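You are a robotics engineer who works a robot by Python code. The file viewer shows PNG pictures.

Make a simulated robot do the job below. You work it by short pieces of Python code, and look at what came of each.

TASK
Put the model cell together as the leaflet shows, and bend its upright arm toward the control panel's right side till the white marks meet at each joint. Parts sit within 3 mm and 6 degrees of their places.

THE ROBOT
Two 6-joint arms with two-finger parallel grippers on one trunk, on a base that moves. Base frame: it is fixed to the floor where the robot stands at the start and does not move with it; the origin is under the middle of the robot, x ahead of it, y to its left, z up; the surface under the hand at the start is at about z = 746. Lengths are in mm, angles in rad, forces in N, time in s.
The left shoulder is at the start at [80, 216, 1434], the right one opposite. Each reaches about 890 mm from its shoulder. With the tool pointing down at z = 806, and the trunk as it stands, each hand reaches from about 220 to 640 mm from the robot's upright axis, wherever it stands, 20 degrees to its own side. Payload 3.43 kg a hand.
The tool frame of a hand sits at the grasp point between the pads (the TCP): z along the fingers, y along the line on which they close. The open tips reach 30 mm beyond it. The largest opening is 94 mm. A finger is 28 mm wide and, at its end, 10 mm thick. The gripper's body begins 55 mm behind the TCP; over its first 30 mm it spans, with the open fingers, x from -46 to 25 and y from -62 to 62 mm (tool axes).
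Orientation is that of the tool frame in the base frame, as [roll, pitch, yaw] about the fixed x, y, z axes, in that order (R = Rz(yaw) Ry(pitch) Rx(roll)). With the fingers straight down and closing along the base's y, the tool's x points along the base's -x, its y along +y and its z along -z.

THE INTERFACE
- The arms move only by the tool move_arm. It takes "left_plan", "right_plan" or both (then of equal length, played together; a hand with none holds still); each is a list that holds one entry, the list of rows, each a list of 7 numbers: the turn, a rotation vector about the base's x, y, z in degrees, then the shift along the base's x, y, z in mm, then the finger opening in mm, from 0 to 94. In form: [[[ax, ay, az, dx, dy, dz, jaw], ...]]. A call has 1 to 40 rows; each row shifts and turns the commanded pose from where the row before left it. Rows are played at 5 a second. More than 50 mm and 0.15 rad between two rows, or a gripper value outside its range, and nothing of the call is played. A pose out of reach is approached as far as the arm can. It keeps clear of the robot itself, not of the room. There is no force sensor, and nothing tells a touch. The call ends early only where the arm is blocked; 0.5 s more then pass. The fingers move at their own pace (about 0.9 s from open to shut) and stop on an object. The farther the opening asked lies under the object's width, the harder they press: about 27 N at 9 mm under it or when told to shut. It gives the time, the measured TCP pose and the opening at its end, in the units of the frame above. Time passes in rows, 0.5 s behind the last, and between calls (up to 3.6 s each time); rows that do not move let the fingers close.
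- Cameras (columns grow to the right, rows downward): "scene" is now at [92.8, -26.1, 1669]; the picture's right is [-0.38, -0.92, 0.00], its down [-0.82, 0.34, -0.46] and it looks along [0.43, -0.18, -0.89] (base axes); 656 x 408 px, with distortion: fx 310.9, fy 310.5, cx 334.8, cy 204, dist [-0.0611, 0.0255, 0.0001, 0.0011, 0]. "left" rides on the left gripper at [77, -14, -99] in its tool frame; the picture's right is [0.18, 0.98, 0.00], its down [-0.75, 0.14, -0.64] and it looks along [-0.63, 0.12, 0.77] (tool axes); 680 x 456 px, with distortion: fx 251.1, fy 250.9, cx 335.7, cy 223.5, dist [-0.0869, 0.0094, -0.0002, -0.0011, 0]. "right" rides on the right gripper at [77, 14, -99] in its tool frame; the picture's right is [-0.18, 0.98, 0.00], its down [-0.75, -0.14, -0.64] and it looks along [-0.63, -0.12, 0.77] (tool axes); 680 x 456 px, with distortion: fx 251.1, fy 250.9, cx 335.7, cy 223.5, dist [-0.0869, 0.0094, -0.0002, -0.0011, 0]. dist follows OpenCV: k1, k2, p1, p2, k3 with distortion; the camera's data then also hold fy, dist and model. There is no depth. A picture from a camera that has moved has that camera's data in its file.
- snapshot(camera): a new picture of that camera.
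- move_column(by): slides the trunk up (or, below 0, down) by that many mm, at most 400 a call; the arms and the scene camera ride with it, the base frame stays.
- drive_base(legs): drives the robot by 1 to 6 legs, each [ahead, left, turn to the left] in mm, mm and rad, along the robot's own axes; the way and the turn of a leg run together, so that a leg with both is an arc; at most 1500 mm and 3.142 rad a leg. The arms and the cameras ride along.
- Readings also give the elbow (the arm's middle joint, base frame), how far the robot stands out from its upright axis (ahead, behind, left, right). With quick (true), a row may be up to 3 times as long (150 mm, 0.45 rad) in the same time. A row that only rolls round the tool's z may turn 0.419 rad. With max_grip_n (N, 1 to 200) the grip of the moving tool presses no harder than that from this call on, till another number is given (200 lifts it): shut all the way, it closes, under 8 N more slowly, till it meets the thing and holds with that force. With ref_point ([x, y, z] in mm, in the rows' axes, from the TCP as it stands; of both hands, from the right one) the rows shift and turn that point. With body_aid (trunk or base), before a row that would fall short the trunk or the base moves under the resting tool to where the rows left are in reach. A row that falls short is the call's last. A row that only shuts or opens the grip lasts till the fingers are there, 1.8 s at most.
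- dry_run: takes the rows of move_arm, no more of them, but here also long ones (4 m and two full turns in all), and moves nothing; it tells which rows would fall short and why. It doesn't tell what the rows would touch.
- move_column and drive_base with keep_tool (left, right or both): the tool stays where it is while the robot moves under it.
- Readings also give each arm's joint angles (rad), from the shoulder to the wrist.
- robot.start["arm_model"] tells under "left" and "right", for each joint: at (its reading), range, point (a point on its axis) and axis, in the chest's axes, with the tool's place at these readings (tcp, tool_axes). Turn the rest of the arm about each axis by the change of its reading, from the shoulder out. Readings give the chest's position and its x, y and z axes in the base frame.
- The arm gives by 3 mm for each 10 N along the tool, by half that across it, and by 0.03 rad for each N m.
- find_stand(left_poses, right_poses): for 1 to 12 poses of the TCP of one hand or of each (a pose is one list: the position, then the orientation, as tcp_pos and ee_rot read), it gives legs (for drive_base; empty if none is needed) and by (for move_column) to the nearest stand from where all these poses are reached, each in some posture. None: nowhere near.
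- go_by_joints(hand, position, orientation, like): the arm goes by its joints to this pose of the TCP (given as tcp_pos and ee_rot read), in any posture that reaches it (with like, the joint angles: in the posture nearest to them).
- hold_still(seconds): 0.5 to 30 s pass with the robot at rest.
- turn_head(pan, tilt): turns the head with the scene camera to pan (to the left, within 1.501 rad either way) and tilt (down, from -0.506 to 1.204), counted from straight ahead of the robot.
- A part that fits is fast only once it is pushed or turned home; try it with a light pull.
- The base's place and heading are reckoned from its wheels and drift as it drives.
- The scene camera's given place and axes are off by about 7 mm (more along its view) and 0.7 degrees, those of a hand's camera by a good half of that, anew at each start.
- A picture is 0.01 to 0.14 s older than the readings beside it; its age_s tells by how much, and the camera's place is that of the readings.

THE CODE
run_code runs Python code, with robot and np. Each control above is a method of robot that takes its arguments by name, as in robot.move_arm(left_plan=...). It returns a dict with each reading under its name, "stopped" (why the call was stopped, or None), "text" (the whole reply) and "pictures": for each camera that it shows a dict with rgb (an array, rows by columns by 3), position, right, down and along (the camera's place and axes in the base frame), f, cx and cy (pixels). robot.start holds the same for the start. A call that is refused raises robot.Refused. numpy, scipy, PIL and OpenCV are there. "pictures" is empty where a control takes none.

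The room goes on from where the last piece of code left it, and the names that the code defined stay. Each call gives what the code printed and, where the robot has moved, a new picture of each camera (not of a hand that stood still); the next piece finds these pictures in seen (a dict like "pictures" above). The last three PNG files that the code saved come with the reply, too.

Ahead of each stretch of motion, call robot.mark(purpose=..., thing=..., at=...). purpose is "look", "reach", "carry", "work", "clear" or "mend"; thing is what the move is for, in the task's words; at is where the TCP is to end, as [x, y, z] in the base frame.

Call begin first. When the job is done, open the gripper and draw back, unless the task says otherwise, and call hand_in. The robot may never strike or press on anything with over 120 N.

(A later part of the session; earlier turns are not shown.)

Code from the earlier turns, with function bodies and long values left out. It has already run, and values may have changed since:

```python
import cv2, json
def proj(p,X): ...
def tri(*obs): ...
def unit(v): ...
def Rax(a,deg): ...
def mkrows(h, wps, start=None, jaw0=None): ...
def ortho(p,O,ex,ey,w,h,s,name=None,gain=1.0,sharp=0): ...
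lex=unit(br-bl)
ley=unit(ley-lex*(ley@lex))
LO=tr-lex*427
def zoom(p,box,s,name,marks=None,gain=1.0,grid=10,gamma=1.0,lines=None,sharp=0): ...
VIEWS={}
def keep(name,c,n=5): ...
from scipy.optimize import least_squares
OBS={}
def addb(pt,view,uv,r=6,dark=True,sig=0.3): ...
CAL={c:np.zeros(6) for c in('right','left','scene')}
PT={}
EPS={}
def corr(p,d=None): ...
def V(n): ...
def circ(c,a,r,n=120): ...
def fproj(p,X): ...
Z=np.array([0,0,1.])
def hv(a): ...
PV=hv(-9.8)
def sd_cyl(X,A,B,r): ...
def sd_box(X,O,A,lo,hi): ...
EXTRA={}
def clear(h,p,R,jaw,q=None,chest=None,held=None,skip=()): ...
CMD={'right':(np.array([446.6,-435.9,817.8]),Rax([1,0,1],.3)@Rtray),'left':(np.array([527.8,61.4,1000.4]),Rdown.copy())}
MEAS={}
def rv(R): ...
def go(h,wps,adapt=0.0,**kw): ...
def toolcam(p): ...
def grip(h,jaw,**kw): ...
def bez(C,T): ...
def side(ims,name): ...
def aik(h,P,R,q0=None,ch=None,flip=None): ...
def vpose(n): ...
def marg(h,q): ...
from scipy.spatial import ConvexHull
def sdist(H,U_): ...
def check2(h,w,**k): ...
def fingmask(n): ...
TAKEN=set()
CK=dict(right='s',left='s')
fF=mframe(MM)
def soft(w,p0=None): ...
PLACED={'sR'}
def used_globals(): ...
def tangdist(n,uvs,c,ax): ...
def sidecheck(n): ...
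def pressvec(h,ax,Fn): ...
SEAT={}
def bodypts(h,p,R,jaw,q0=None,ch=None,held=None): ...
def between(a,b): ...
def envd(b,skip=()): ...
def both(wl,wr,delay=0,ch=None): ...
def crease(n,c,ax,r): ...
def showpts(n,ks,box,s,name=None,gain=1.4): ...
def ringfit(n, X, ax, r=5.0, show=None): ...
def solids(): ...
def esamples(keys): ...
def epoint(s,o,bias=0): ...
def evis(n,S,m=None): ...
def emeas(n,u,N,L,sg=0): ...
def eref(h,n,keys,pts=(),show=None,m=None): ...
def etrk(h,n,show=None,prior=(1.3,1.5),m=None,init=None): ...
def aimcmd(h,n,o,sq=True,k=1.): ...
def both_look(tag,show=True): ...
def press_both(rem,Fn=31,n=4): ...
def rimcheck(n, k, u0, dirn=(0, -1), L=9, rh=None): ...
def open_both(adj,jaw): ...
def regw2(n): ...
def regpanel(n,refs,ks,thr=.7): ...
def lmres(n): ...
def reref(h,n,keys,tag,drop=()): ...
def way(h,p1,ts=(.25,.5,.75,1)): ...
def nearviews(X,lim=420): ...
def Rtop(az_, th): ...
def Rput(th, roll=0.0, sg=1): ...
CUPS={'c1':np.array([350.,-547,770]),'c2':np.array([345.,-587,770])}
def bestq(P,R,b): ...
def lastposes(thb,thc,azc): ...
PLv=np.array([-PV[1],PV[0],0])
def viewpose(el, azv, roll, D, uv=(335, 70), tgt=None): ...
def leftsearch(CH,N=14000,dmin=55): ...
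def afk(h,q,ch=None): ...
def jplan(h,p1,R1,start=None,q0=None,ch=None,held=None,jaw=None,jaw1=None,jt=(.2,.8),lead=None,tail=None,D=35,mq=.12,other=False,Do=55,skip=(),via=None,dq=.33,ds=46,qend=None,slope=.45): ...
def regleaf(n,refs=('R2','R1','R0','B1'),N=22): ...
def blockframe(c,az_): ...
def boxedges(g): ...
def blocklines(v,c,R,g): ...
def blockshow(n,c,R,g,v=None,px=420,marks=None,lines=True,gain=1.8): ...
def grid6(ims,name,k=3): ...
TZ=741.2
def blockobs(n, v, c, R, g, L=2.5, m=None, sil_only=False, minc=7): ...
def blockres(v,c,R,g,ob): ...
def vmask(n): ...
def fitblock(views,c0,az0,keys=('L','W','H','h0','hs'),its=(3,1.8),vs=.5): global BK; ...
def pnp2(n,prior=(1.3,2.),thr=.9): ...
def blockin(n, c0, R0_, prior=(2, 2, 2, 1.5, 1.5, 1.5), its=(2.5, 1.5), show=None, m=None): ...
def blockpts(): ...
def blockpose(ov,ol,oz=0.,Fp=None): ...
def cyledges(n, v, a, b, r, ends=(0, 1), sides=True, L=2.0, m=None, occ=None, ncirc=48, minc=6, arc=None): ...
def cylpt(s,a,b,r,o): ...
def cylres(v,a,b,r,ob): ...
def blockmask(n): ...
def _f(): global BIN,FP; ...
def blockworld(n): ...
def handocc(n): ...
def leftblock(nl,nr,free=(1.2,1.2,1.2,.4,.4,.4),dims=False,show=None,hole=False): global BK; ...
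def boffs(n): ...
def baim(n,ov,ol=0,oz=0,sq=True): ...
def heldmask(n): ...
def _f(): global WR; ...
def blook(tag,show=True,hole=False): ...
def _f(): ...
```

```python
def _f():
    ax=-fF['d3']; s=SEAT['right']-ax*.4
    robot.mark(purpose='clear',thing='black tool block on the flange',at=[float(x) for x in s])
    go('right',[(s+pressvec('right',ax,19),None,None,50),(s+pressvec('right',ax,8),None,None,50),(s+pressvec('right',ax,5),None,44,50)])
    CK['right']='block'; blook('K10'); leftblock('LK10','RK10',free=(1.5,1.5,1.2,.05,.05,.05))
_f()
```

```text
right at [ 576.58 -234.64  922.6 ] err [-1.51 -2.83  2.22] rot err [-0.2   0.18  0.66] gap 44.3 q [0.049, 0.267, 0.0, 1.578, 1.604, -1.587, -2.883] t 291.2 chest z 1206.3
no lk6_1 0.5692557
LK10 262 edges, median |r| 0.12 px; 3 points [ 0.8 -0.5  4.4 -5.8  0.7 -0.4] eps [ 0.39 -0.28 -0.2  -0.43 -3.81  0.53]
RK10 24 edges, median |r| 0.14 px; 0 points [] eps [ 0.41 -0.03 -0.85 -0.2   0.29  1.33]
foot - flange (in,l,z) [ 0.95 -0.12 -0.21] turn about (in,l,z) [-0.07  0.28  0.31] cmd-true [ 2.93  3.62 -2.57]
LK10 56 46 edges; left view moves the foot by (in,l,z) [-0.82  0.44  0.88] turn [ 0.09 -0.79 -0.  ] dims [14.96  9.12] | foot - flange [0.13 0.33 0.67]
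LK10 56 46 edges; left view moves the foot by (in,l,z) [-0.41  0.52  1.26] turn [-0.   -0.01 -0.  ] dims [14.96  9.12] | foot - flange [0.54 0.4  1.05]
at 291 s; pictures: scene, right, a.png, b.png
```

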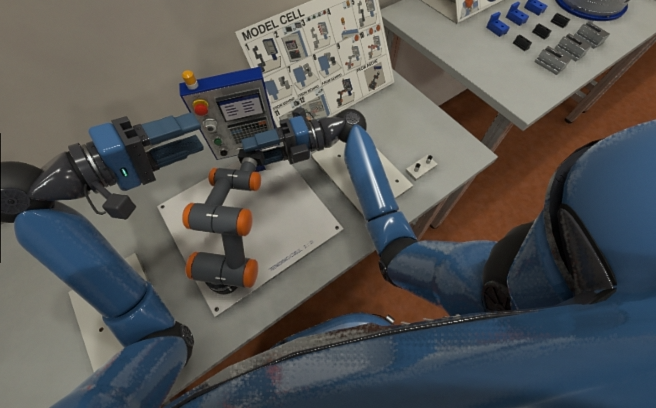

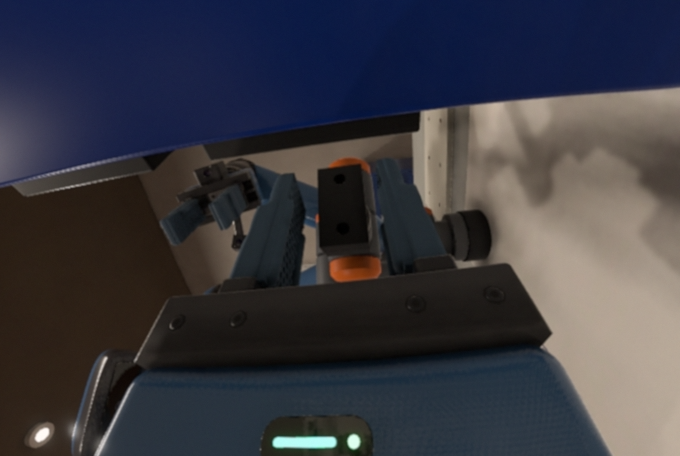

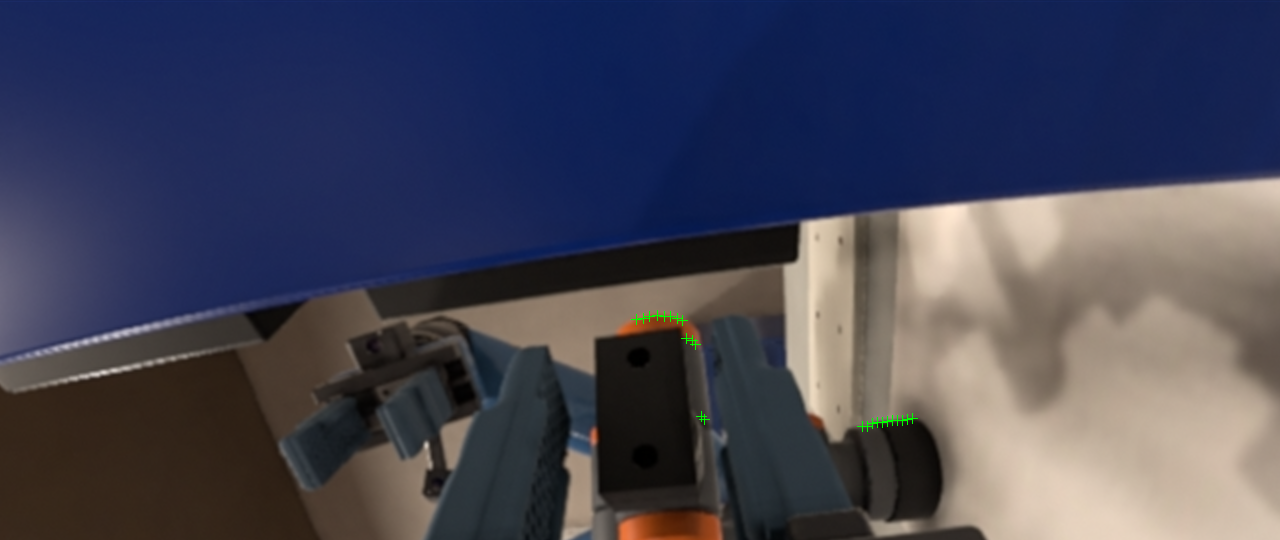

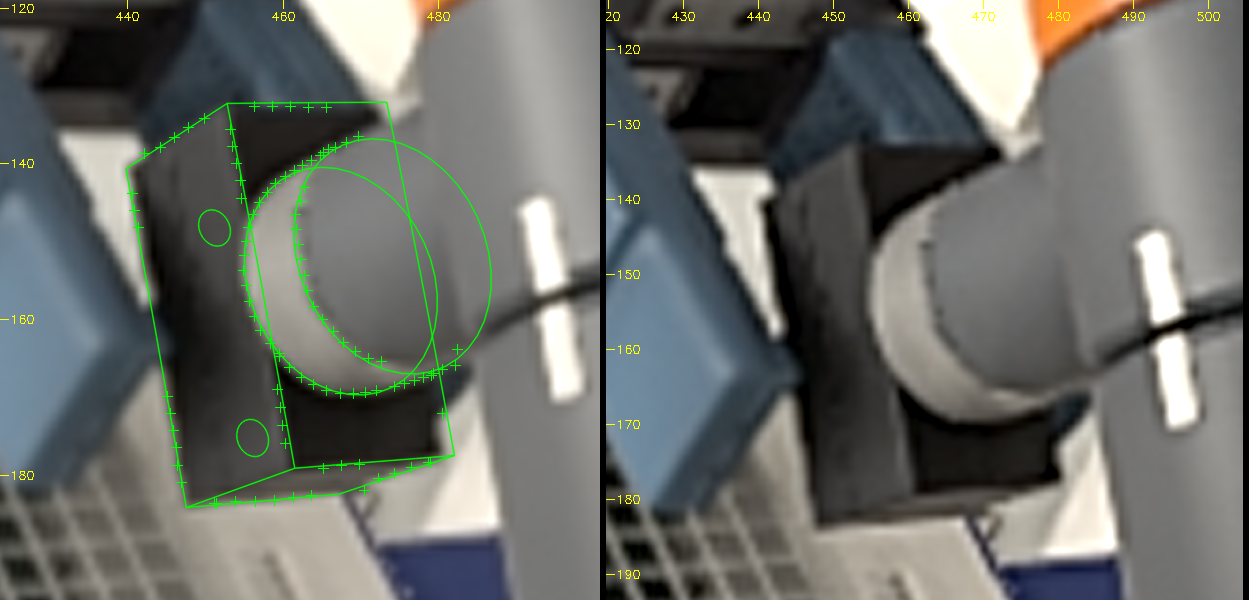

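```python
CK['right']=None
def _f():
    # tops of the cups from several pictures
    def top(n,u): return u
    ims=[]
    for n in('R4','R5','R7','R3','RD2','RD0'):
        v=V(n); X=np.array([348.5,-564,772]); u=proj(v,X)[0]; r=42*251/np.linalg.norm(X-v['position'])/max(.6,unit(X-v['position'])@v['along'])
        ims.append(cv2.resize(zoom(VIEWS[n],(u[0]-r,u[1]-r,u[0]+r,u[1]+r),450/2/r,None,gain=1.25,gamma=.75,grid=10,sharp=.7),(450,450)))
    grid6(ims,'a.png'); print([(n,V(n)['position'].round()) for n in('R4','R5','R7','R3','RD2','RD0')]); print(nearviews(np.array([348.5,-564,772]),700))
    ortho(V('R2'),LO+lex*152+ley*210,lex,ley,24,16,45,'b.png',gain=1.4,sharp=1)
_f()
```

```text
[('R4', array([ 371., -412.,  912.])), ('R5', array([ 369., -411.,  880.])), ('R7', array([ 370., -412.,  923.])), ('R3', array([ 365., -404.,  986.])), ('RD2', array([ 469., -545.,  981.])), ('RD0', array([ 498., -372., 1164.]))]
[(187, 'R6'), (188, 'R5'), (208, 'R4'), (215, 'R7'), (268, 'R3'), (461, 'RD0'), (652, 'LW9'), (654, 'LW8'), (657, 'LW7'), (663, 'LW6'), (676, 'LW5'), (693, 'LW4')]
at 291 s; pictures: a.png, b.png
```

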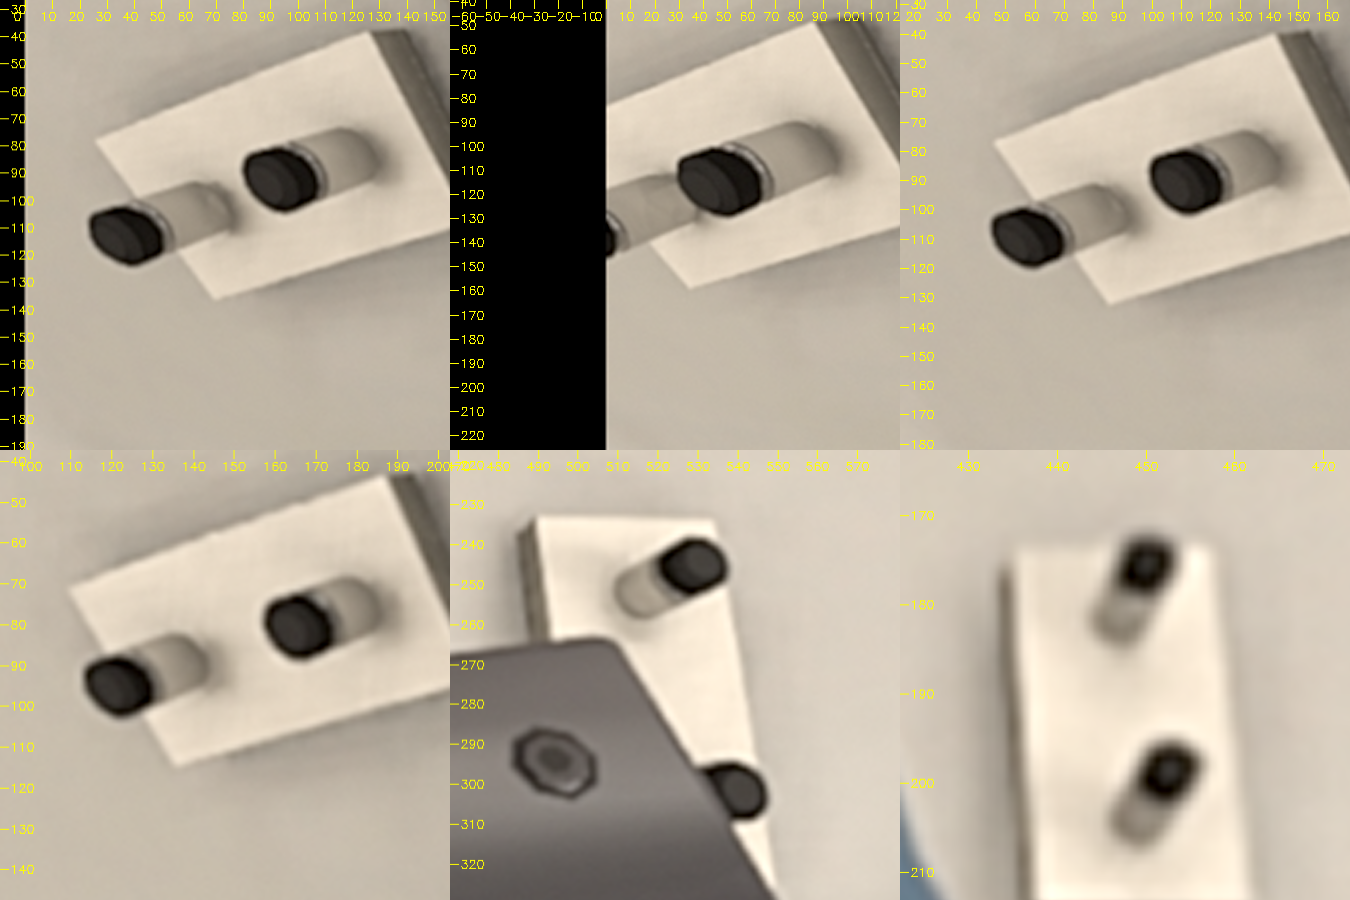

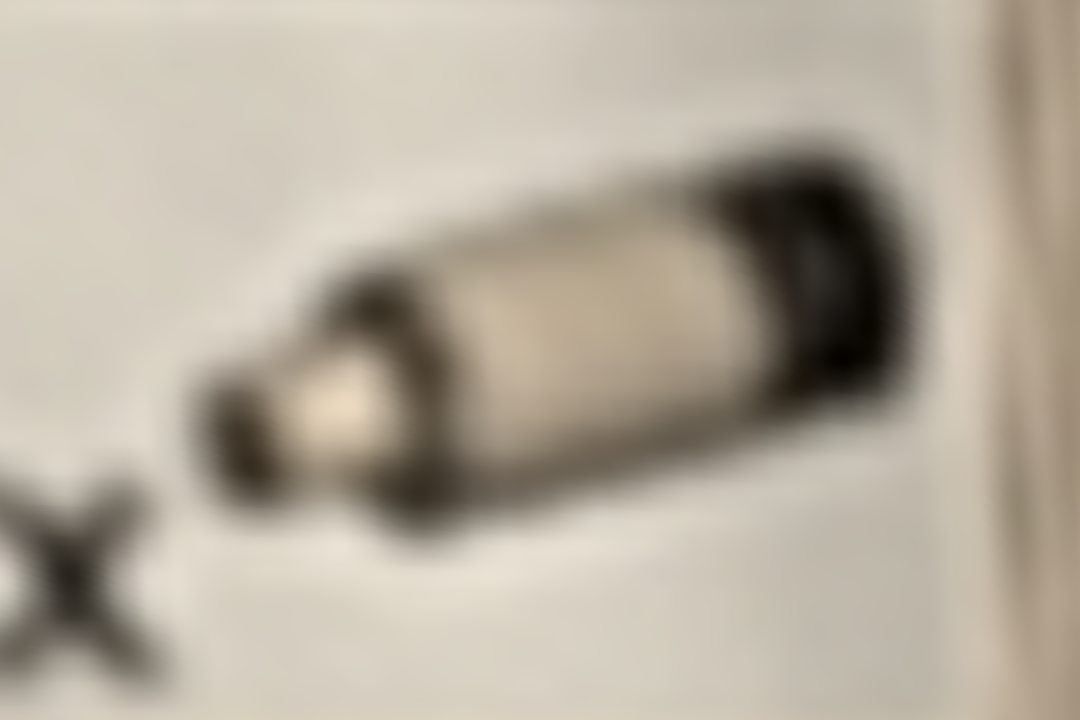

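```python
CU=dict(r1=6.5,h1=20.,h2=24.,r2=6.8,h3=28.5,r3=5.3,H=32.)
def cuphull(v,c,ax,g):
    P=np.vstack([fproj(v,circ(c+ax*h,ax,r,48)) for h,r in((g['h2'],g['r2']),(g['h3'],g['r2']),(g['H'],g['r3']))]); return P[ConvexHull(P).vertices]
def hulledges(n,H,L,sg=1,m=None,minc=14,step=1.5):
    Hc=np.vstack([H,H[:1]]); d=np.r_[0,np.cumsum(np.linalg.norm(np.diff(Hc,axis=0),axis=1))]; t=np.arange(0,d[-1],step); at=lambda t:np.stack([np.interp(t%d[-1],d,Hc[:,i]) for i in(0,1)],1); P=at(t); T=at(t+1)-at(t-1); N=np.stack([T[:,1],-T[:,0]],1); N/=np.linalg.norm(N,axis=1,keepdims=True); out=[]
    for u,nn in zip(P,N):
        if u.min()<6 or (m and not all(m(u+nn*q) for q in(-2,2.5))): continue
        e=emeas(n,u,nn,L,sg)
        if e is not None and e[2]>minc: out.append(u+nn*e[0])
    return np.array(out).reshape(-1,2)
def cuplines(v,c,ax,g):
    H=cuphull(v,c,ax,g); return [np.vstack([H,H[:1]])]+[fproj(v,circ(c+ax*h,ax,g['r1'],40)) for h in(0,g['h1'])]
def fitcups(views,ks=('c1','c2'),dims=('r1','h2','r2','h3','r3','H'),its=(3.5,2,1.4),vs=.5,show=None):
    x=np.r_[np.concatenate([CUPS[k][:2] for k in ks]),[CU[k] for k in dims],np.zeros(2*len(views))]; n0=2*len(ks); nk=n0+len(dims); x0=x.copy()
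    un=lambda x:({k:np.r_[x[2*i:2*i+2],753.] for i,k in enumerate(ks)},{**CU,**dict(zip(dims,x[n0:nk]))})
    vv=lambda x,i,n:corr(VIEWS[n],CAL[VIEWS[n]['cam']]+EPS.get(n,np.zeros(6))+np.r_[x[nk+2*i:nk+2*i+2],0,0,0,0])
    for L in its:
        Cc,g=un(x); ob={}
        for i,n in enumerate(views):
            v=vv(x,i,n); m=vmask(n)
            for k in ks:
                occ=[(lambda P,c=c:sd_cyl(P,c+Z*g['h2'],c+Z*g['H'],g['r2']+.6)) for c in Cc.values()]+[(lambda P,c=c:sd_cyl(P,c,c+Z*g['h2'],g['r1'])) for c in Cc.values()]
                ob[n,k]=(hulledges(n,cuphull(v,Cc[k],Z,g),L,m=m),cyledges(n,v,Cc[k],Cc[k]+Z*g['h1'],g['r1'],ends=(0,),L=min(L,2),m=m,occ=occ,ncirc=24,minc=8))
        def res(x):
            Cc,g=un(x); r=[]
            for i,n in enumerate(views):
                v=vv(x,i,n)
                for k in ks:
                    if len(ob[n,k][0]): r.append(sdist(cuphull(v,Cc[k],Z,g),ob[n,k][0])/.45)
                    r.append(cylres(v,Cc[k],Cc[k]+Z*g['h1'],g['r1'],ob[n,k][1])/.7)
            return np.r_[np.concatenate(r),x[nk:]/vs,(x[n0:nk]-x0[n0:nk])/1.5]
        s=least_squares(res,x,loss='cauchy',f_scale=1.3,max_nfev=25); x=s.x
    Cc,g=un(x); CUPS.update(Cc); CU.update({k:float(v) for k,v in g.items()}); print(Cc,{k:round(v,2) for k,v in CU.items()},'shifts',x[nk:].round(1),'median',np.median(np.abs(s.fun)).round(2))
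    if show is not None:
        for i,n in enumerate(views):
            v=vv(x,i,n); X=np.mean(list(Cc.values()),0)+Z*18; u=proj(v,X)[0]; r=(42 if len(ks)>1 else 28)*251/np.linalg.norm(X-v['position'])/max(.6,unit(X-v['position'])@v['along'])
            show.append(cv2.resize(zoom(VIEWS[n],(u[0]-r,u[1]-r,u[0]+r,u[1]+r),450/2/r,None,gain=1.25,gamma=.75,grid=20,lines=sum([cuplines(v,Cc[k],Z,g) for k in ks],[])),(450,450)))
def _f():
    for k,us in(('c1',{'R4':(90,94),'R7':(107,92),'R3':(163.5,81.5),'RD0':(452.7,198.3)}),('c2',{'R4':(32.5,114.5),'R7':(54.5,110.5),'R3':(120,95.5),'RD0':(450.3,175.3),'RD2':(530.5,245)})):
        X,e=tri(*[(V(n),u) for n,u in us.items()]); print(k,X,e); CUPS[k]=np.r_[X[:2],753.]
    sh=[]; fitcups(['R4','R5','R7','R3','RD2','RD0'],show=sh); grid6(sh,'a.png')
_f()
```

```text
c1 [ 348.36 -540.47  779.25] [0.52 0.42 0.18 0.24]
c2 [ 340.63 -583.56  778.55] [0.23 0.7  0.28 0.26 0.38]
{'c1': array([ 348.1 , -540.53,  753.  ]), 'c2': array([ 340.62, -583.55,  753.  ])} {'r1': 5.77, 'h1': 20.0, 'h2': 20.16, 'r2': 5.64, 'h3': 24.88, 'r3': 3.78, 'H': 34.5} shifts [-0.2  0.  -0.6 -0.  -0.5 -0.7  0.3 -0.2 -0.5  0.9 -0.8  1.7] median 0.34
at 291 s; pictures: a.png
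```

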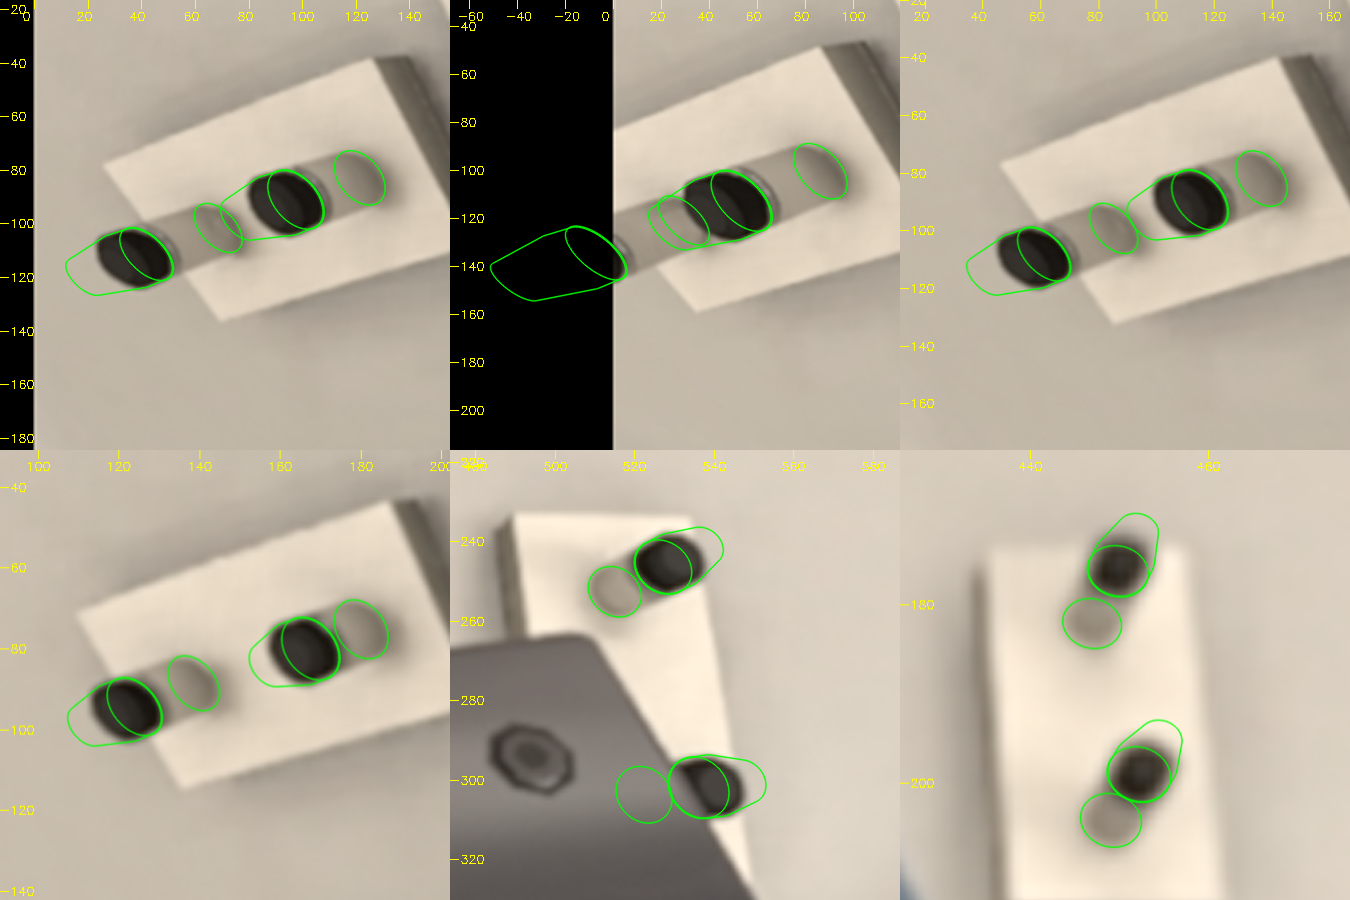

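```python
CU.update(r1=5.7,h1=17.,h2=20.,r2=5.7,h3=24.5,r3=4.2,H=26.5)
def _f():
    sh=[]; fitcups(['R4','R5','R7','R3','RD2','RD0'],show=sh,its=(2.5,1.8,1.3)); grid6(sh,'a.png')
    X=np.array([PT[k] for k in('cNL','cFL','cFR','cNR')]); print(X,X.mean(0),(CUPS['c1']+CUPS['c2'])/2)
    print({k:PT[k] for k in('tNR','tFR','tFL')})
_f()
```

```text
{'c1': array([ 347.88, -541.23,  753.  ]), 'c2': array([ 340.36, -584.46,  753.  ])} {'r1': 5.83, 'h1': 17.0, 'h2': 19.3, 'r2': 5.68, 'h3': 24.46, 'r3': 4.15, 'H': 26.19} shifts [-0.1 -0.1  0.1 -0.3 -0.6 -0.8 -0.2 -0.3 -0.9  0.1 -0.8  0.9] median 0.28
[[ 331.73 -519.52  752.93]
 [ 370.87 -526.5   752.97]
 [ 357.12 -605.23  752.92]
 [ 318.01 -598.15  752.92]] [ 344.43 -562.35  752.94] [ 344.12 -562.85  753.  ]
{'tNR': array([ 325.67, -498.  ,  752.95]), 'tFR': array([ 561.03, -539.45,  752.99]), 'tFL': array([ 588.11, -382.21,  752.97])}
at 291 s; pictures: a.png
```

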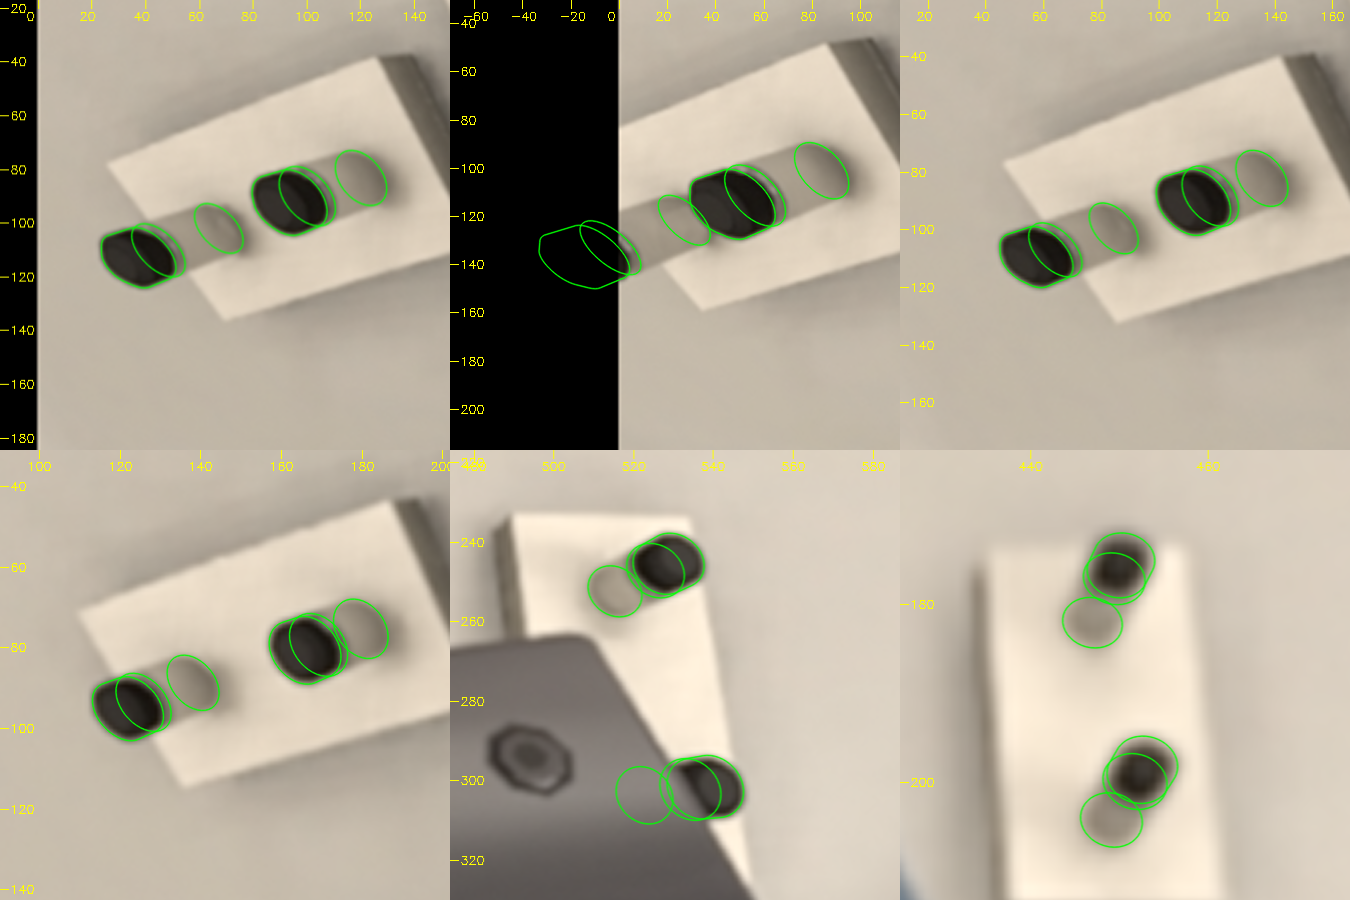

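```python
def cuppick(k,az_,th,over=9.,low=4.2):
    R=Rtop(az_,th); tip=CUPS[k]+hv(az_)*over+Z*(low+14*np.sin(np.radians(th))); return tip-R[:,2]*30-R[:,1]*1.3,R
ZT=TZ
EXTRA['trayR']=lambda X:sd_box(X,PT['tNR']*[1,1,0],[PV,PLv,Z],(0,0,740),(240,160,753))
EXTRA['plate']=lambda X:sd_box(X,PT['pNR']*[1,1,0],[PV,PLv,Z],(-12,-12,740),(325,325,753.3))
EXTRA['stand']=lambda X:sd_box(X,PT['cNR']*[1,1,0],[PV,PLv,Z],(0,0,740),(40,80,753))
EXTRA['cups']=lambda X:np.min([sd_cyl(X,CUPS[k],CUPS[k]+Z*26.2,5.9) for k in CUPS if k not in TAKEN]+[np.full(len(X),1e3)],0)
def blockenv(X):
    d3,l=fF['d3'],fF['l']; d=sd_box(X,FP,[l,np.cross(d3,l),d3],(-23.7,-15,0),(23.7,15,30.3))
    for k,s in(('cupL',1),('cupR',-1)):
        if k in PLACED: c=FP+d3*30+l*s*14.85; d=np.minimum(d,sd_cyl(X,c,c+d3*26.2,5.9))
    return d
EXTRA['block']=blockenv
def _f():
    for k in('c1','c2'):
        for th in(70,73):
            for az_ in(-50,-58,-66,-80):
                p,R=cuppick(k,az_,th); q=aik('right',np.array([p,p+Z*35,p-hv(az_)*25+Z*30]),np.array([R]*3),np.array([0,0,0,1.5,-1,-1.2,-2.])); d=clear('right',p,R,26,q[0])
                print(k,th,az_,marg('right',q).min(1).round(2),q[0],sorted((round(x),kk) for kk,x in d.items() if kk[1]!='cups')[:4])
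_f()
```

```text
c1 70 -50 [-0.27 -0.25 -0.35] [ 0.5  -0.42 -0.    2.08  0.13 -0.44 -3.27] [(4, ('finger', 'stand')), (11, ('finger', 'trayR')), (15, ('body', 'table')), (16, ('finger', 'table'))]
c1 70 -58 [-0.08 -0.08 -0.21] [ 0.36 -0.41 -0.    2.07 -0.46 -0.49 -2.65] [(4, ('finger', 'stand')), (12, ('body', 'trayR')), (12, ('finger', 'trayR')), (15, ('body', 'table'))]
c1 70 -66 [ 0.04  0.04 -0.07] [ 0.23 -0.38 -0.    2.05 -0.81 -0.66 -2.26] [(3, ('body', 'trayR')), (4, ('finger', 'stand')), (13, ('finger', 'trayR')), (15, ('body', 'table'))]
c1 70 -80 [0.26 0.28 0.19] [ 0.07 -0.29 -0.    1.98 -1.06 -1.01 -1.97] [(3, ('body', 'trayR')), (4, ('finger', 'stand')), (14, ('finger', 'trayR')), (15, ('body', 'table'))]
c1 73 -50 [-0.31 -0.27 -0.37] [ 0.5  -0.43 -0.    2.05  0.16 -0.35 -3.31] [(4, ('finger', 'stand')), (10, ('body', 'table')), (11, ('finger', 'trayR')), (16, ('finger', 'table'))]
c1 73 -58 [-0.1  -0.1  -0.23] [ 0.36 -0.42 -0.    2.04 -0.57 -0.41 -2.54] [(4, ('finger', 'stand')), (10, ('body', 'table')), (11, ('body', 'trayR')), (11, ('finger', 'trayR'))]
c1 73 -66 [ 0.02  0.02 -0.09] [ 0.22 -0.39 -0.    2.02 -0.93 -0.61 -2.15] [(-1, ('body', 'trayR')), (4, ('finger', 'stand')), (10, ('body', 'table')), (12, ('finger', 'trayR'))]
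c1 73 -80 [0.25 0.26 0.18] [ 0.05 -0.29 -0.    1.95 -1.15 -0.98 -1.89] [(-2, ('body', 'trayR')), (4, ('finger', 'stand')), (10, ('body', 'table')), (13, ('finger', 'trayR'))]
c2 70 -50 [-0.54 -0.47 -0.53] [ 0.64 -0.33 -0.    2.01  0.38 -0.5  -3.55] [(4, ('finger', 'stand')), (15, ('body', 'table')), (16, ('finger', 'table')), (23, ('body', 'trayR'))]
c2 70 -58 [-0.03 -0.02 -0.16] [ 0.51 -0.33 -0.    2.01 -0.15 -0.47 -2.98] [(4, ('finger', 'stand')), (12, ('body', 'trayR')), (15, ('body', 'table')), (16, ('finger', 'table'))]
c2 70 -66 [ 0.09  0.1  -0.01] [ 0.39 -0.31 -0.    2.   -0.61 -0.57 -2.49] [(3, ('body', 'trayR')), (4, ('finger', 'stand')), (15, ('body', 'table')), (16, ('finger', 'table'))]
c2 70 -80 [0.32 0.34 0.25] [ 0.22 -0.24 -0.    1.94 -0.98 -0.88 -2.07] [(3, ('body', 'trayR')), (4, ('finger', 'stand')), (15, ('body', 'table')), (16, ('finger', 'table'))]
c2 73 -50 [-0.63 -0.53 -0.61] [ 0.64 -0.34 -0.    1.98  0.47 -0.42 -3.63] [(4, ('finger', 'stand')), (10, ('body', 'table')), (16, ('finger', 'table')), (19, ('body', 'trayR'))]
c2 73 -58 [-0.05 -0.05 -0.18] [ 0.51 -0.34 -0.    1.99 -0.19 -0.38 -2.94] [(4, ('finger', 'stand')), (10, ('body', 'table')), (11, ('body', 'trayR')), (16, ('finger', 'table'))]
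c2 73 -66 [ 0.08  0.08 -0.04] [ 0.39 -0.32 -0.    1.97 -0.72 -0.5  -2.38] [(-1, ('body', 'trayR')), (4, ('finger', 'stand')), (10, ('body', 'table')), (16, ('finger', 'table'))]
c2 73 -80 [0.31 0.32 0.24] [ 0.21 -0.25 -0.    1.91 -1.07 -0.85 -1.98] [(-2, ('body', 'trayR')), (4, ('finger', 'stand')), (10, ('body', 'table')), (16, ('finger', 'table'))]
at 291 s; pictures: none, as the robot has not moved
```

```python
CTH,CAZ=68.,-85.
def _f():
    global WR,PC1,RC1
    PC1,RC1=cuppick('c1',CAZ,CTH,10,5); pc,R0_=CMD['right']; l=fF['l']; out=unit(-l+fF['d3']*.1); s=pc+out*36
    hov=PC1-hv(CAZ)*20+Z*26+np.array([1.,3.7,-3.])
    WR=[(pc+out*14,R0_,44,50),(s,R0_,44,50)]+soft(jplan('right',hov,RC1,start=(s,R0_),jaw=44,jaw1=27,lead=out,tail=unit(hv(CAZ)-Z*1.2),D=32,other=True,qend=np.array([0,0,0,1.5,-1,-1.2,-2.])))
    check2('right',WR); print(np.array([w[0] for w in WR]).round()[::3])
    print(robot.dry_run(right_plan=[mkrows('right',WR,start=CMD['right'])])['text'][:300])
_f()
```

```text
jplan 21 rows, length 352, z 805..920, margin 0.12, min|q6| 1.19 near [(7, 'block', 0.01), (21, 'cups', 1.0), (24, 'ha', 0.0), (28, 'stand', 1.0), (30, 'fpeg', 0.0), (30, 'trayR', 1.0)] q end [-0.04 -0.26  0.    2.06 -1.06 -1.24 -1.98]
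24 rows; max dq/row 0.16; limit margin 0.11; q end [-0.04 -0.26  0.    2.06 -1.06 -1.24 -1.98] 
  near: [((5.4, 0), ('finger', 'block')), ((14.4, 0), ('finger', 'ha')), ((15.6, 23), ('finger', 'cups')), ((18.3, 0), ('finger', 'fpeg'))]
  margin 0.11 joint 6 row 0
[[ 568. -241.  920.]
 [ 512. -296.  913.]
 [ 500. -319.  895.]
 [ 486. -348.  878.]
 [ 460. -383.  864.]
 [ 423. -420.  852.]
 [ 384. -453.  842.]
 [ 352. -481.  827.]]
every row is in reach
at 291 s; pictures: scene
```

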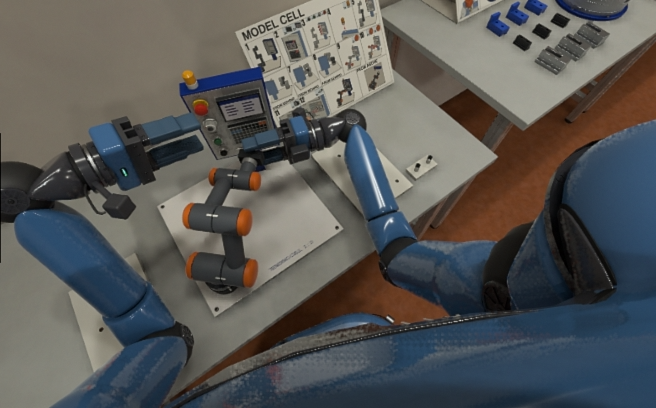

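```python
robot.mark(purpose='reach',thing='first cup in its stand',at=[float(x) for x in PC1])
go('right',WR); keep('RU1','right',6); keep('LU1','left',8); keep('SU1','scene',6)
def _f():
    v=V('RU1'); side([zoom(VIEWS['RU1'],(280,100,400,250),5,None,gain=1.3,lines=sum([cuplines(v,CUPS[k],Z,CU) for k in CUPS],[]),marks=[proj(v,PT[k])[0] for k in('cNL','cFL','cNR','cFR')]),zoom(VIEWS['LU1'],(420,110,520,200),7,None,gain=1.3,gamma=.8,sharp=.6)],'a.png')
_f()
```

```text
right at [ 345.62 -502.73  807.3 ] err [-1.26 -2.99  2.08] rot err [ 0.32  0.06 -0.15] gap 26.6 q [-0.033, -0.262, 0.0, 2.072, -1.051, -1.243, -1.993] t 296.3 chest z 1206.3
at 296 s; pictures: scene, right, a.png
```

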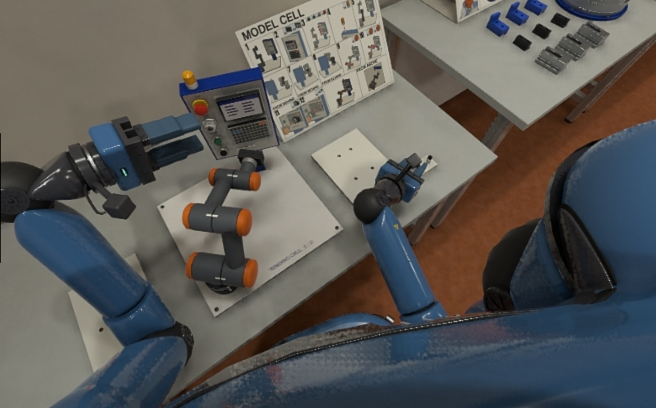

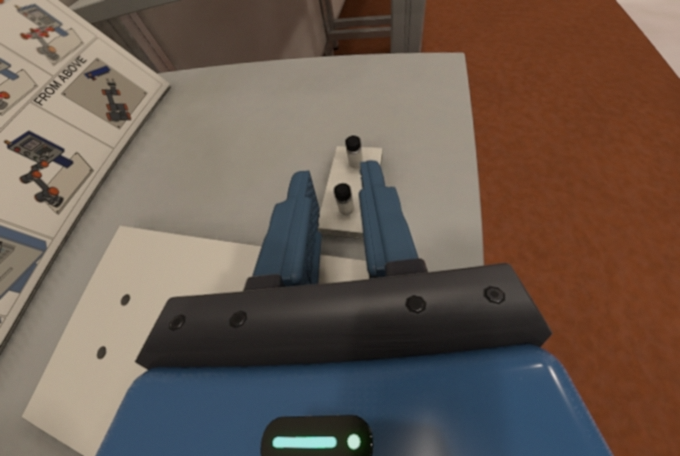

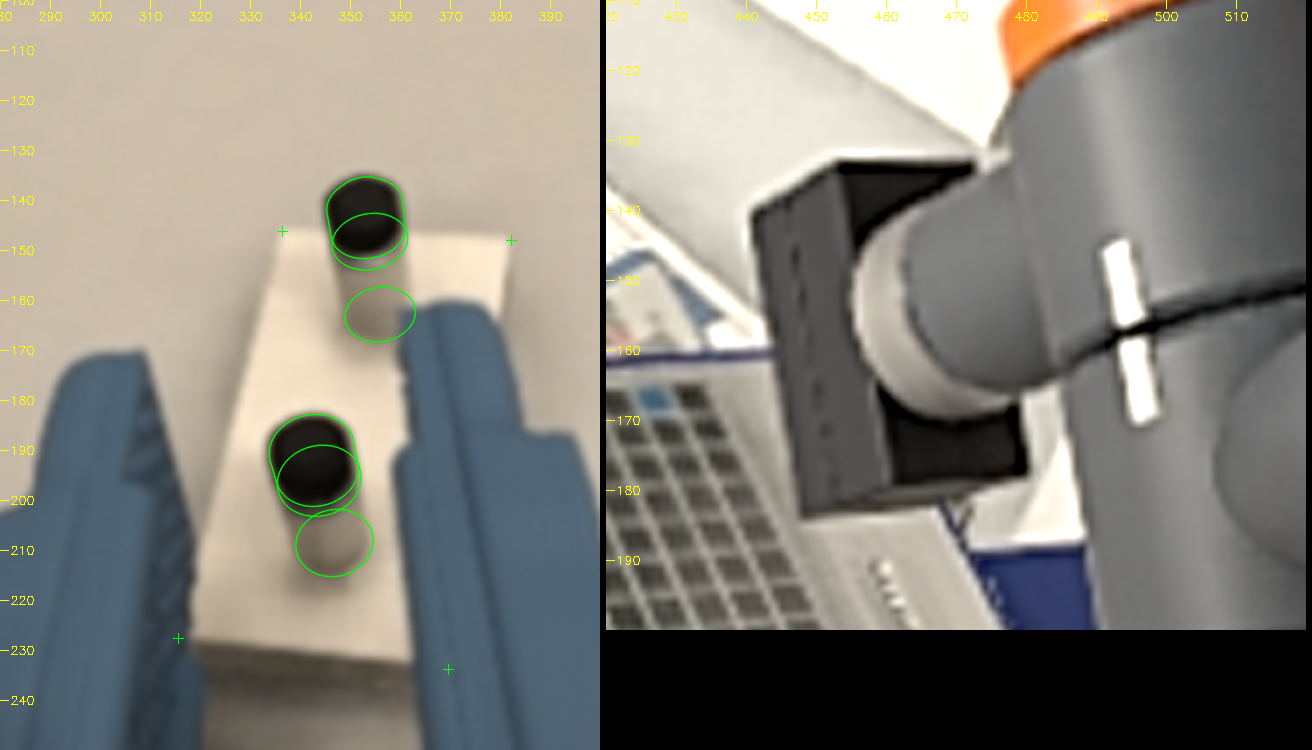

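```python
def regstand(n,ks):
    # hand camera against leaflet, tray holes and the standing cups
    EPS.pop(n,None); regleaf(n)
    for k in('ts1','ts2','th1','th2'):
        u=proj(V(n),PT[k])[0]
        if 12<u[0]<140 and 12<u[1]<420 and (u[0]<128 or u[1]<300): addb(k,n,u,r=9)
    pnp2(n); m=fingmask(n); LMs=[(PT[k],OBS[k][n][0]) for k in OBS if n in OBS[k] and k in PT and len(OBS[k])>1]; X,U_=[np.array(a) for a in zip(*LMs)]
    for L in(2.5,1.5):
        ob={k:hulledges(n,cuphull(V(n),CUPS[k],Z,CU),L,m=m) for k in ks}
        def res(e):
            v=corr(VIEWS[n],CAL['right']+e); return np.r_[(fproj(v,X)-U_).ravel()/(.4*max(1,np.sqrt(len(X)/6))),np.concatenate([sdist(cuphull(v,CUPS[k],Z,CU),ob[k])/1. for k in ks if len(ob[k])]+[[0]]),e/np.repeat([1.3,2.],3)]
        s=least_squares(res,EPS[n],loss='cauchy',f_scale=1.3); EPS[n]=s.x
    print({k:len(o) for k,o in ob.items()},'eps',s.x,'median',np.median(np.abs(s.fun)).round(2)); return vpose(n)
def cupin(n,c0,ax0,prior=(1,1,.4,.5,.5),show=None,its=(2.5,1.5)):
    tc_=toolcam(VIEWS[n]); e1=unit(np.cross([0,1.,0],ax0)); e2=np.cross(ax0,e1); B=np.array([e1,e2,ax0]); x=np.zeros(5)
    def un(x):
        a=unit(ax0+np.radians(x[3])*e1+np.radians(x[4])*e2); return c0+x[:3]@B+(ax0-a)*16,a
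    m=cupvis(n)
    for L in its:
        c,a=un(x); o1=hulledges(n,cuphull(tc_,c,a,CU),L,m=m,minc=9,step=1.); o2=cyledges(n,tc_,c,c+a*CU['h1'],CU['r1'],ends=(),L=min(L,1.8),m=m,occ=[lambda P:sd_cyl(P,c+a*CU['h2'],c+a*CU['H'],CU['r2']+.5)],minc=7)
        s=least_squares(lambda x:np.r_[sdist(cuphull(tc_,*un(x),CU),o1)/.5,cylres(tc_,un(x)[0],un(x)[0]+un(x)[1]*CU['h1'],CU['r1'],o2)/.8,x/prior],x,loss='cauchy',f_scale=1.3); x=s.x
    c,a=un(x); print(n,len(o1),len(o2),'edges; shift',x,'shoulder at',c,a)
    if show is not None: show.append(zoom(VIEWS[n],(305,145,385,235),7.5,None,gain=1.5,gamma=.85,lines=cuplines(tc_,c,a,CU),marks=list(o1)[::2]+[o[1] for o in o2]))
    return c,a
def cupvis(n):
    # not behind the fingers as they really look (pads 1.2 mm outside the reading, rails from z=9 back)
    v=VIEWS[n]; tc_=toolcam(v); g=v['st']['right_finger_gap']/2; H=[]
    for sg in(1,-1):
        for z0,z1,gi in((9,30.5,g+1.),(-45,9,g-.5)):
            P=fproj(tc_,np.array([[x,sg*y+1.2,z] for x in(-14.3,14.3) for y in(gi,gi+12) for z in(z0,z1)],float)); H.append(P[ConvexHull(P).vertices])
    return lambda u:min(sdist(h_,u[None])[0] for h_ in (H[:2] if u[0]>338 else []))>0 if u[0]>338 else True
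def takecup(k,n,tag):
    global CIN
    p,Rt=regstand(n,[c for c in CUPS if c not in TAKEN]); P1,R1=cuppick(k,CAZ,CTH,10,5); pc,Rc_0=CMD['right']; print('cmd-true',pc-p,rv(Rc_0@Rt.T)); tg=P1+(pc-p)+Z*.4; Rcm=R1@(Rt.T@Rc_0)
    go('right',[(x,Rcm,None,50) for x in bez([pc,tg+Z*10,tg],np.array([.28,.58,.85,1]))])
    keep(tag+'a','right',6); p,Rt=regstand(tag+'a',[c for c in CUPS if c not in TAKEN]); c0,a0=Rt.T@(CUPS[k]-p),Rt.T@Z; print('true-target',p-P1,rv(Rt@R1.T),'shoulder in tool',c0,a0); sh=[]
    c1,a1=cupin(tag+'a',c0,a0,prior=(.5,.5,.3,.2,.2),show=sh)
    if np.abs(p-P1).max()<1.8 and abs(c1[1]-1.3)<1.3:
        grip('right',0); keep(tag+'b','right',6); CIN=cupin(tag+'b',c1,a1,prior=(.7,1,.3,.3,.3),show=sh); TAKEN.add(k)
        p,Rt=regstand(tag+'b',[c for c in CUPS if c not in TAKEN]); print('by the map',Rt.T@(CUPS[k]-p),Rt.T@Z)
    side(sh,'a.png')
takecup('c1','RU1','RU2')
```

```text
pnp rms px 0.53 eps [-0.11  0.18 -0.35 -1.25  1.08  2.89]
drop {'lf718_322': np.float64(3.3)}
pnp rms px 0.09 eps [-0.14  0.2  -0.31 -1.28  1.06  3.02]
RU1 19 landmarks
{'c1': 36, 'c2': 35} eps [ 0.2  -0.16 -0.28 -1.81  0.5   2.16] median 0.12
cmd-true [ 0.6   3.43 -2.45] [-0.42 -0.07  0.21]
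right at [ 348.06 -522.99  782.47] err [-0.15 -3.05  2.3 ] rot err [ 0.76  0.02 -0.39] gap 26.6 q [0.035, -0.239, 0.0, 1.976, -1.049, -1.148, -1.96] t 297.5 chest z 1206.3
no lf646_430 0.78761905
pnp rms px 0.20 eps [ 0.39 -0.7  -0.48 -0.79  1.32  2.72]
RU2a 11 landmarks
{'c1': 47, 'c2': 42} eps [ 0.93 -1.59 -0.83 -2.24  1.18  0.67] median 0.12
true-target [ 0.47 -0.24  1.13] [ 0.47  0.01 -0.2 ] shoulder in tool [-21.34   1.71  27.8 ] [ 0.92 -0.   -0.38]
RU2a 71 17 edges; shift [-0.06 -0.05 -0.11 -0.   -0.02] shoulder at [-21.42   1.66  27.9 ] [ 0.92 -0.   -0.38]
gap 11.1 t 298.2 None
RU2b 43 5 edges; shift [-0.91 -0.64  0.02 -0.05  0.11] shoulder at [-21.06   1.    28.72] [ 0.92  0.   -0.38]
moved ts1 RU2b [ 55.23 384.58] [ 54.37 385.92]
pnp rms px 0.36 eps [-0.37 -0.09  0.7  -0.33  0.96  0.88]
drop {'lf790_358': np.float64(1.4)}
pnp rms px 0.23 eps [-0.36 -0.15  0.74 -0.65  0.9   0.94]
RU2b 12 landmarks
{'c2': 42} eps [-0.34 -0.04  0.77 -0.5   0.77  1.11] median 0.15
by the map [-20.65   1.77  27.4 ] [ 0.93  0.   -0.37]
at 298 s; pictures: scene, right, a.png
```

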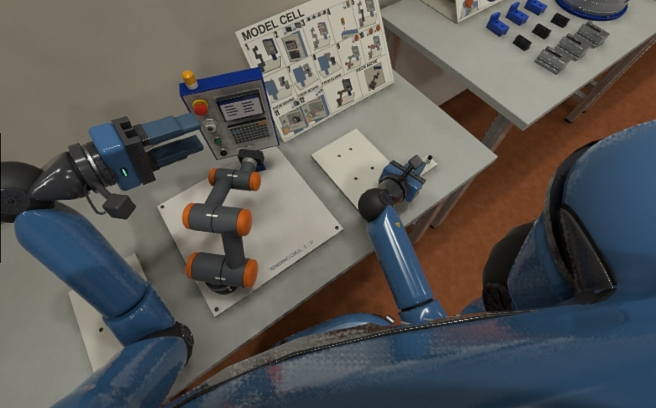

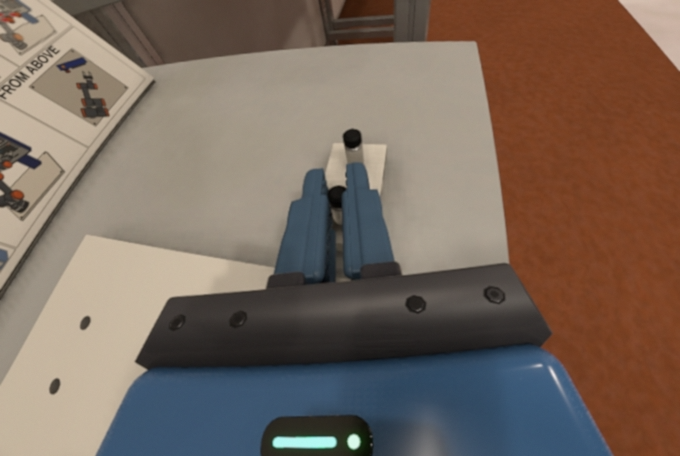

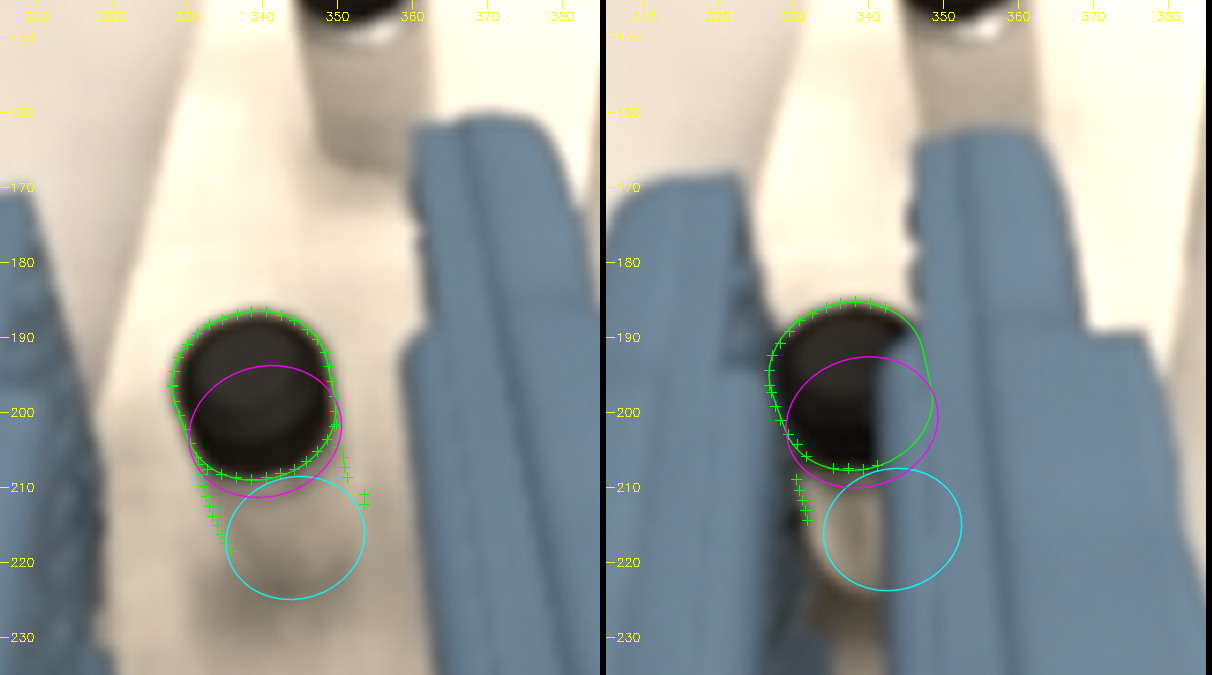

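```python
def cuppts():
    c,a=CIN; return np.vstack([circ(c+a*h,a,5.9,6)[:-1] for h in(0,13,26)]+[[c-a*7]])
def cupframe():
    c,a=CIN; x=unit(np.cross([0,-1.,0],a)); return np.array([x,np.cross(a,x),a]).T      # like the block's: x away from the palm, z along the cup
def cuppose(ov,ol,oz=0.,H=None,roll=0.):
    d3,l=fF['d3'],fF['l']; Rb=np.array([l,np.cross(d3,l),d3]).T@Rax(Z,roll); R=Rb@cupframe().T
    return (FP+d3*30.2 if H is None else H)+d3*ov+l*ol+np.cross(d3,l)*oz-R@CIN[0],R
def _f():
    global WR,CIN
    CIN=(np.array([-21.0,1.15,28.3]),unit(CIN[1]*[1,0,1])); print(cupframe()); CK['right']='cup'
    for roll in(-6,0,6):
        for ov,ol in((12,-48),(11,14.85),(-7,14.85),(-7,-14.85)):
            p1,R1=cuppose(ov,ol,roll=roll); q=aik('right',p1,R1,np.array([0,0,0,1.5,1.5,-1.5,-2.8])); d=clear('right',p1,R1,11,q[0]); print(roll,ov,ol,marg('right',q).min().round(2),q[0],sorted((round(x),kk) for kk,x in d.items())[:4])
_f()
```

```text
[[ 0.38  0.    0.92]
 [ 0.   -1.    0.  ]
 [ 0.92  0.   -0.38]]
-6 12 -48 0.25 [ 0.19  0.27 -0.    1.67  1.5  -1.68 -2.75] [(26, ('finger', 'block')), (30, ('finger', 'keys')), (39, ('finger', 'panel')), (56, ('finger', 'fpeg'))]
-6 11 14.85 0.23 [ 0.06  0.33 -0.    1.58  1.46 -1.55 -2.77] [(5, ('finger', 'keys')), (10, ('body', 'panel')), (14, ('body', 'keys')), (15, ('finger', 'panel'))]
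-6 -7 14.85 0.26 [ 0.04  0.28 -0.    1.64  1.45 -1.54 -2.75] [(-1, ('finger', 'block')), (19, ('body', 'keys')), (21, ('finger', 'keys')), (22, ('body', 'panel'))]
-6 -7 -14.85 0.26 [ 0.11  0.25 -0.    1.69  1.47 -1.6  -2.74] [(-1, ('finger', 'block')), (23, ('finger', 'fpeg')), (30, ('finger', 'ha')), (33, ('finger', 'keys'))]
0 12 -48 0.16 [ 0.19  0.25 -0.    1.62  1.59 -1.65 -2.85] [(27, ('finger', 'block')), (30, ('finger', 'keys')), (40, ('finger', 'panel')), (54, ('elbow', 'table'))]
0 11 14.85 0.13 [ 0.06  0.32 -0.    1.53  1.55 -1.52 -2.87] [(5, ('finger', 'keys')), (16, ('body', 'panel')), (16, ('finger', 'panel')), (17, ('body', 'keys'))]
0 -7 14.85 0.15 [ 0.05  0.27 -0.    1.59  1.55 -1.51 -2.85] [(-1, ('finger', 'block')), (22, ('finger', 'keys')), (24, ('body', 'keys')), (24, ('body', 'panel'))]
0 -7 -14.85 0.16 [ 0.11  0.24 -0.    1.64  1.57 -1.56 -2.84] [(-1, ('finger', 'block')), (23, ('finger', 'fpeg')), (30, ('finger', 'ha')), (34, ('finger', 'keys'))]
6 12 -48 0.06 [ 0.19  0.25 -0.    1.56  1.68 -1.63 -2.95] [(26, ('finger', 'block')), (30, ('finger', 'keys')), (39, ('finger', 'panel')), (46, ('elbow', 'table'))]
6 11 14.85 0.02 [ 0.06  0.31 -0.    1.47  1.65 -1.5  -2.99] [(4, ('finger', 'keys')), (10, ('body', 'panel')), (14, ('body', 'keys')), (15, ('finger', 'panel'))]
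6 -7 14.85 0.03 [ 0.05  0.26 -0.    1.54  1.65 -1.48 -2.97] [(-1, ('finger', 'block')), (21, ('body', 'panel')), (21, ('finger', 'keys')), (22, ('body', 'keys'))]
6 -7 -14.85 0.05 [ 0.11  0.23 -0.    1.58  1.66 -1.54 -2.95] [(-1, ('finger', 'block')), (23, ('finger', 'fpeg')), (30, ('finger', 'ha')), (33, ('finger', 'keys'))]
at 298 s; pictures: none, as the robot has not moved
```

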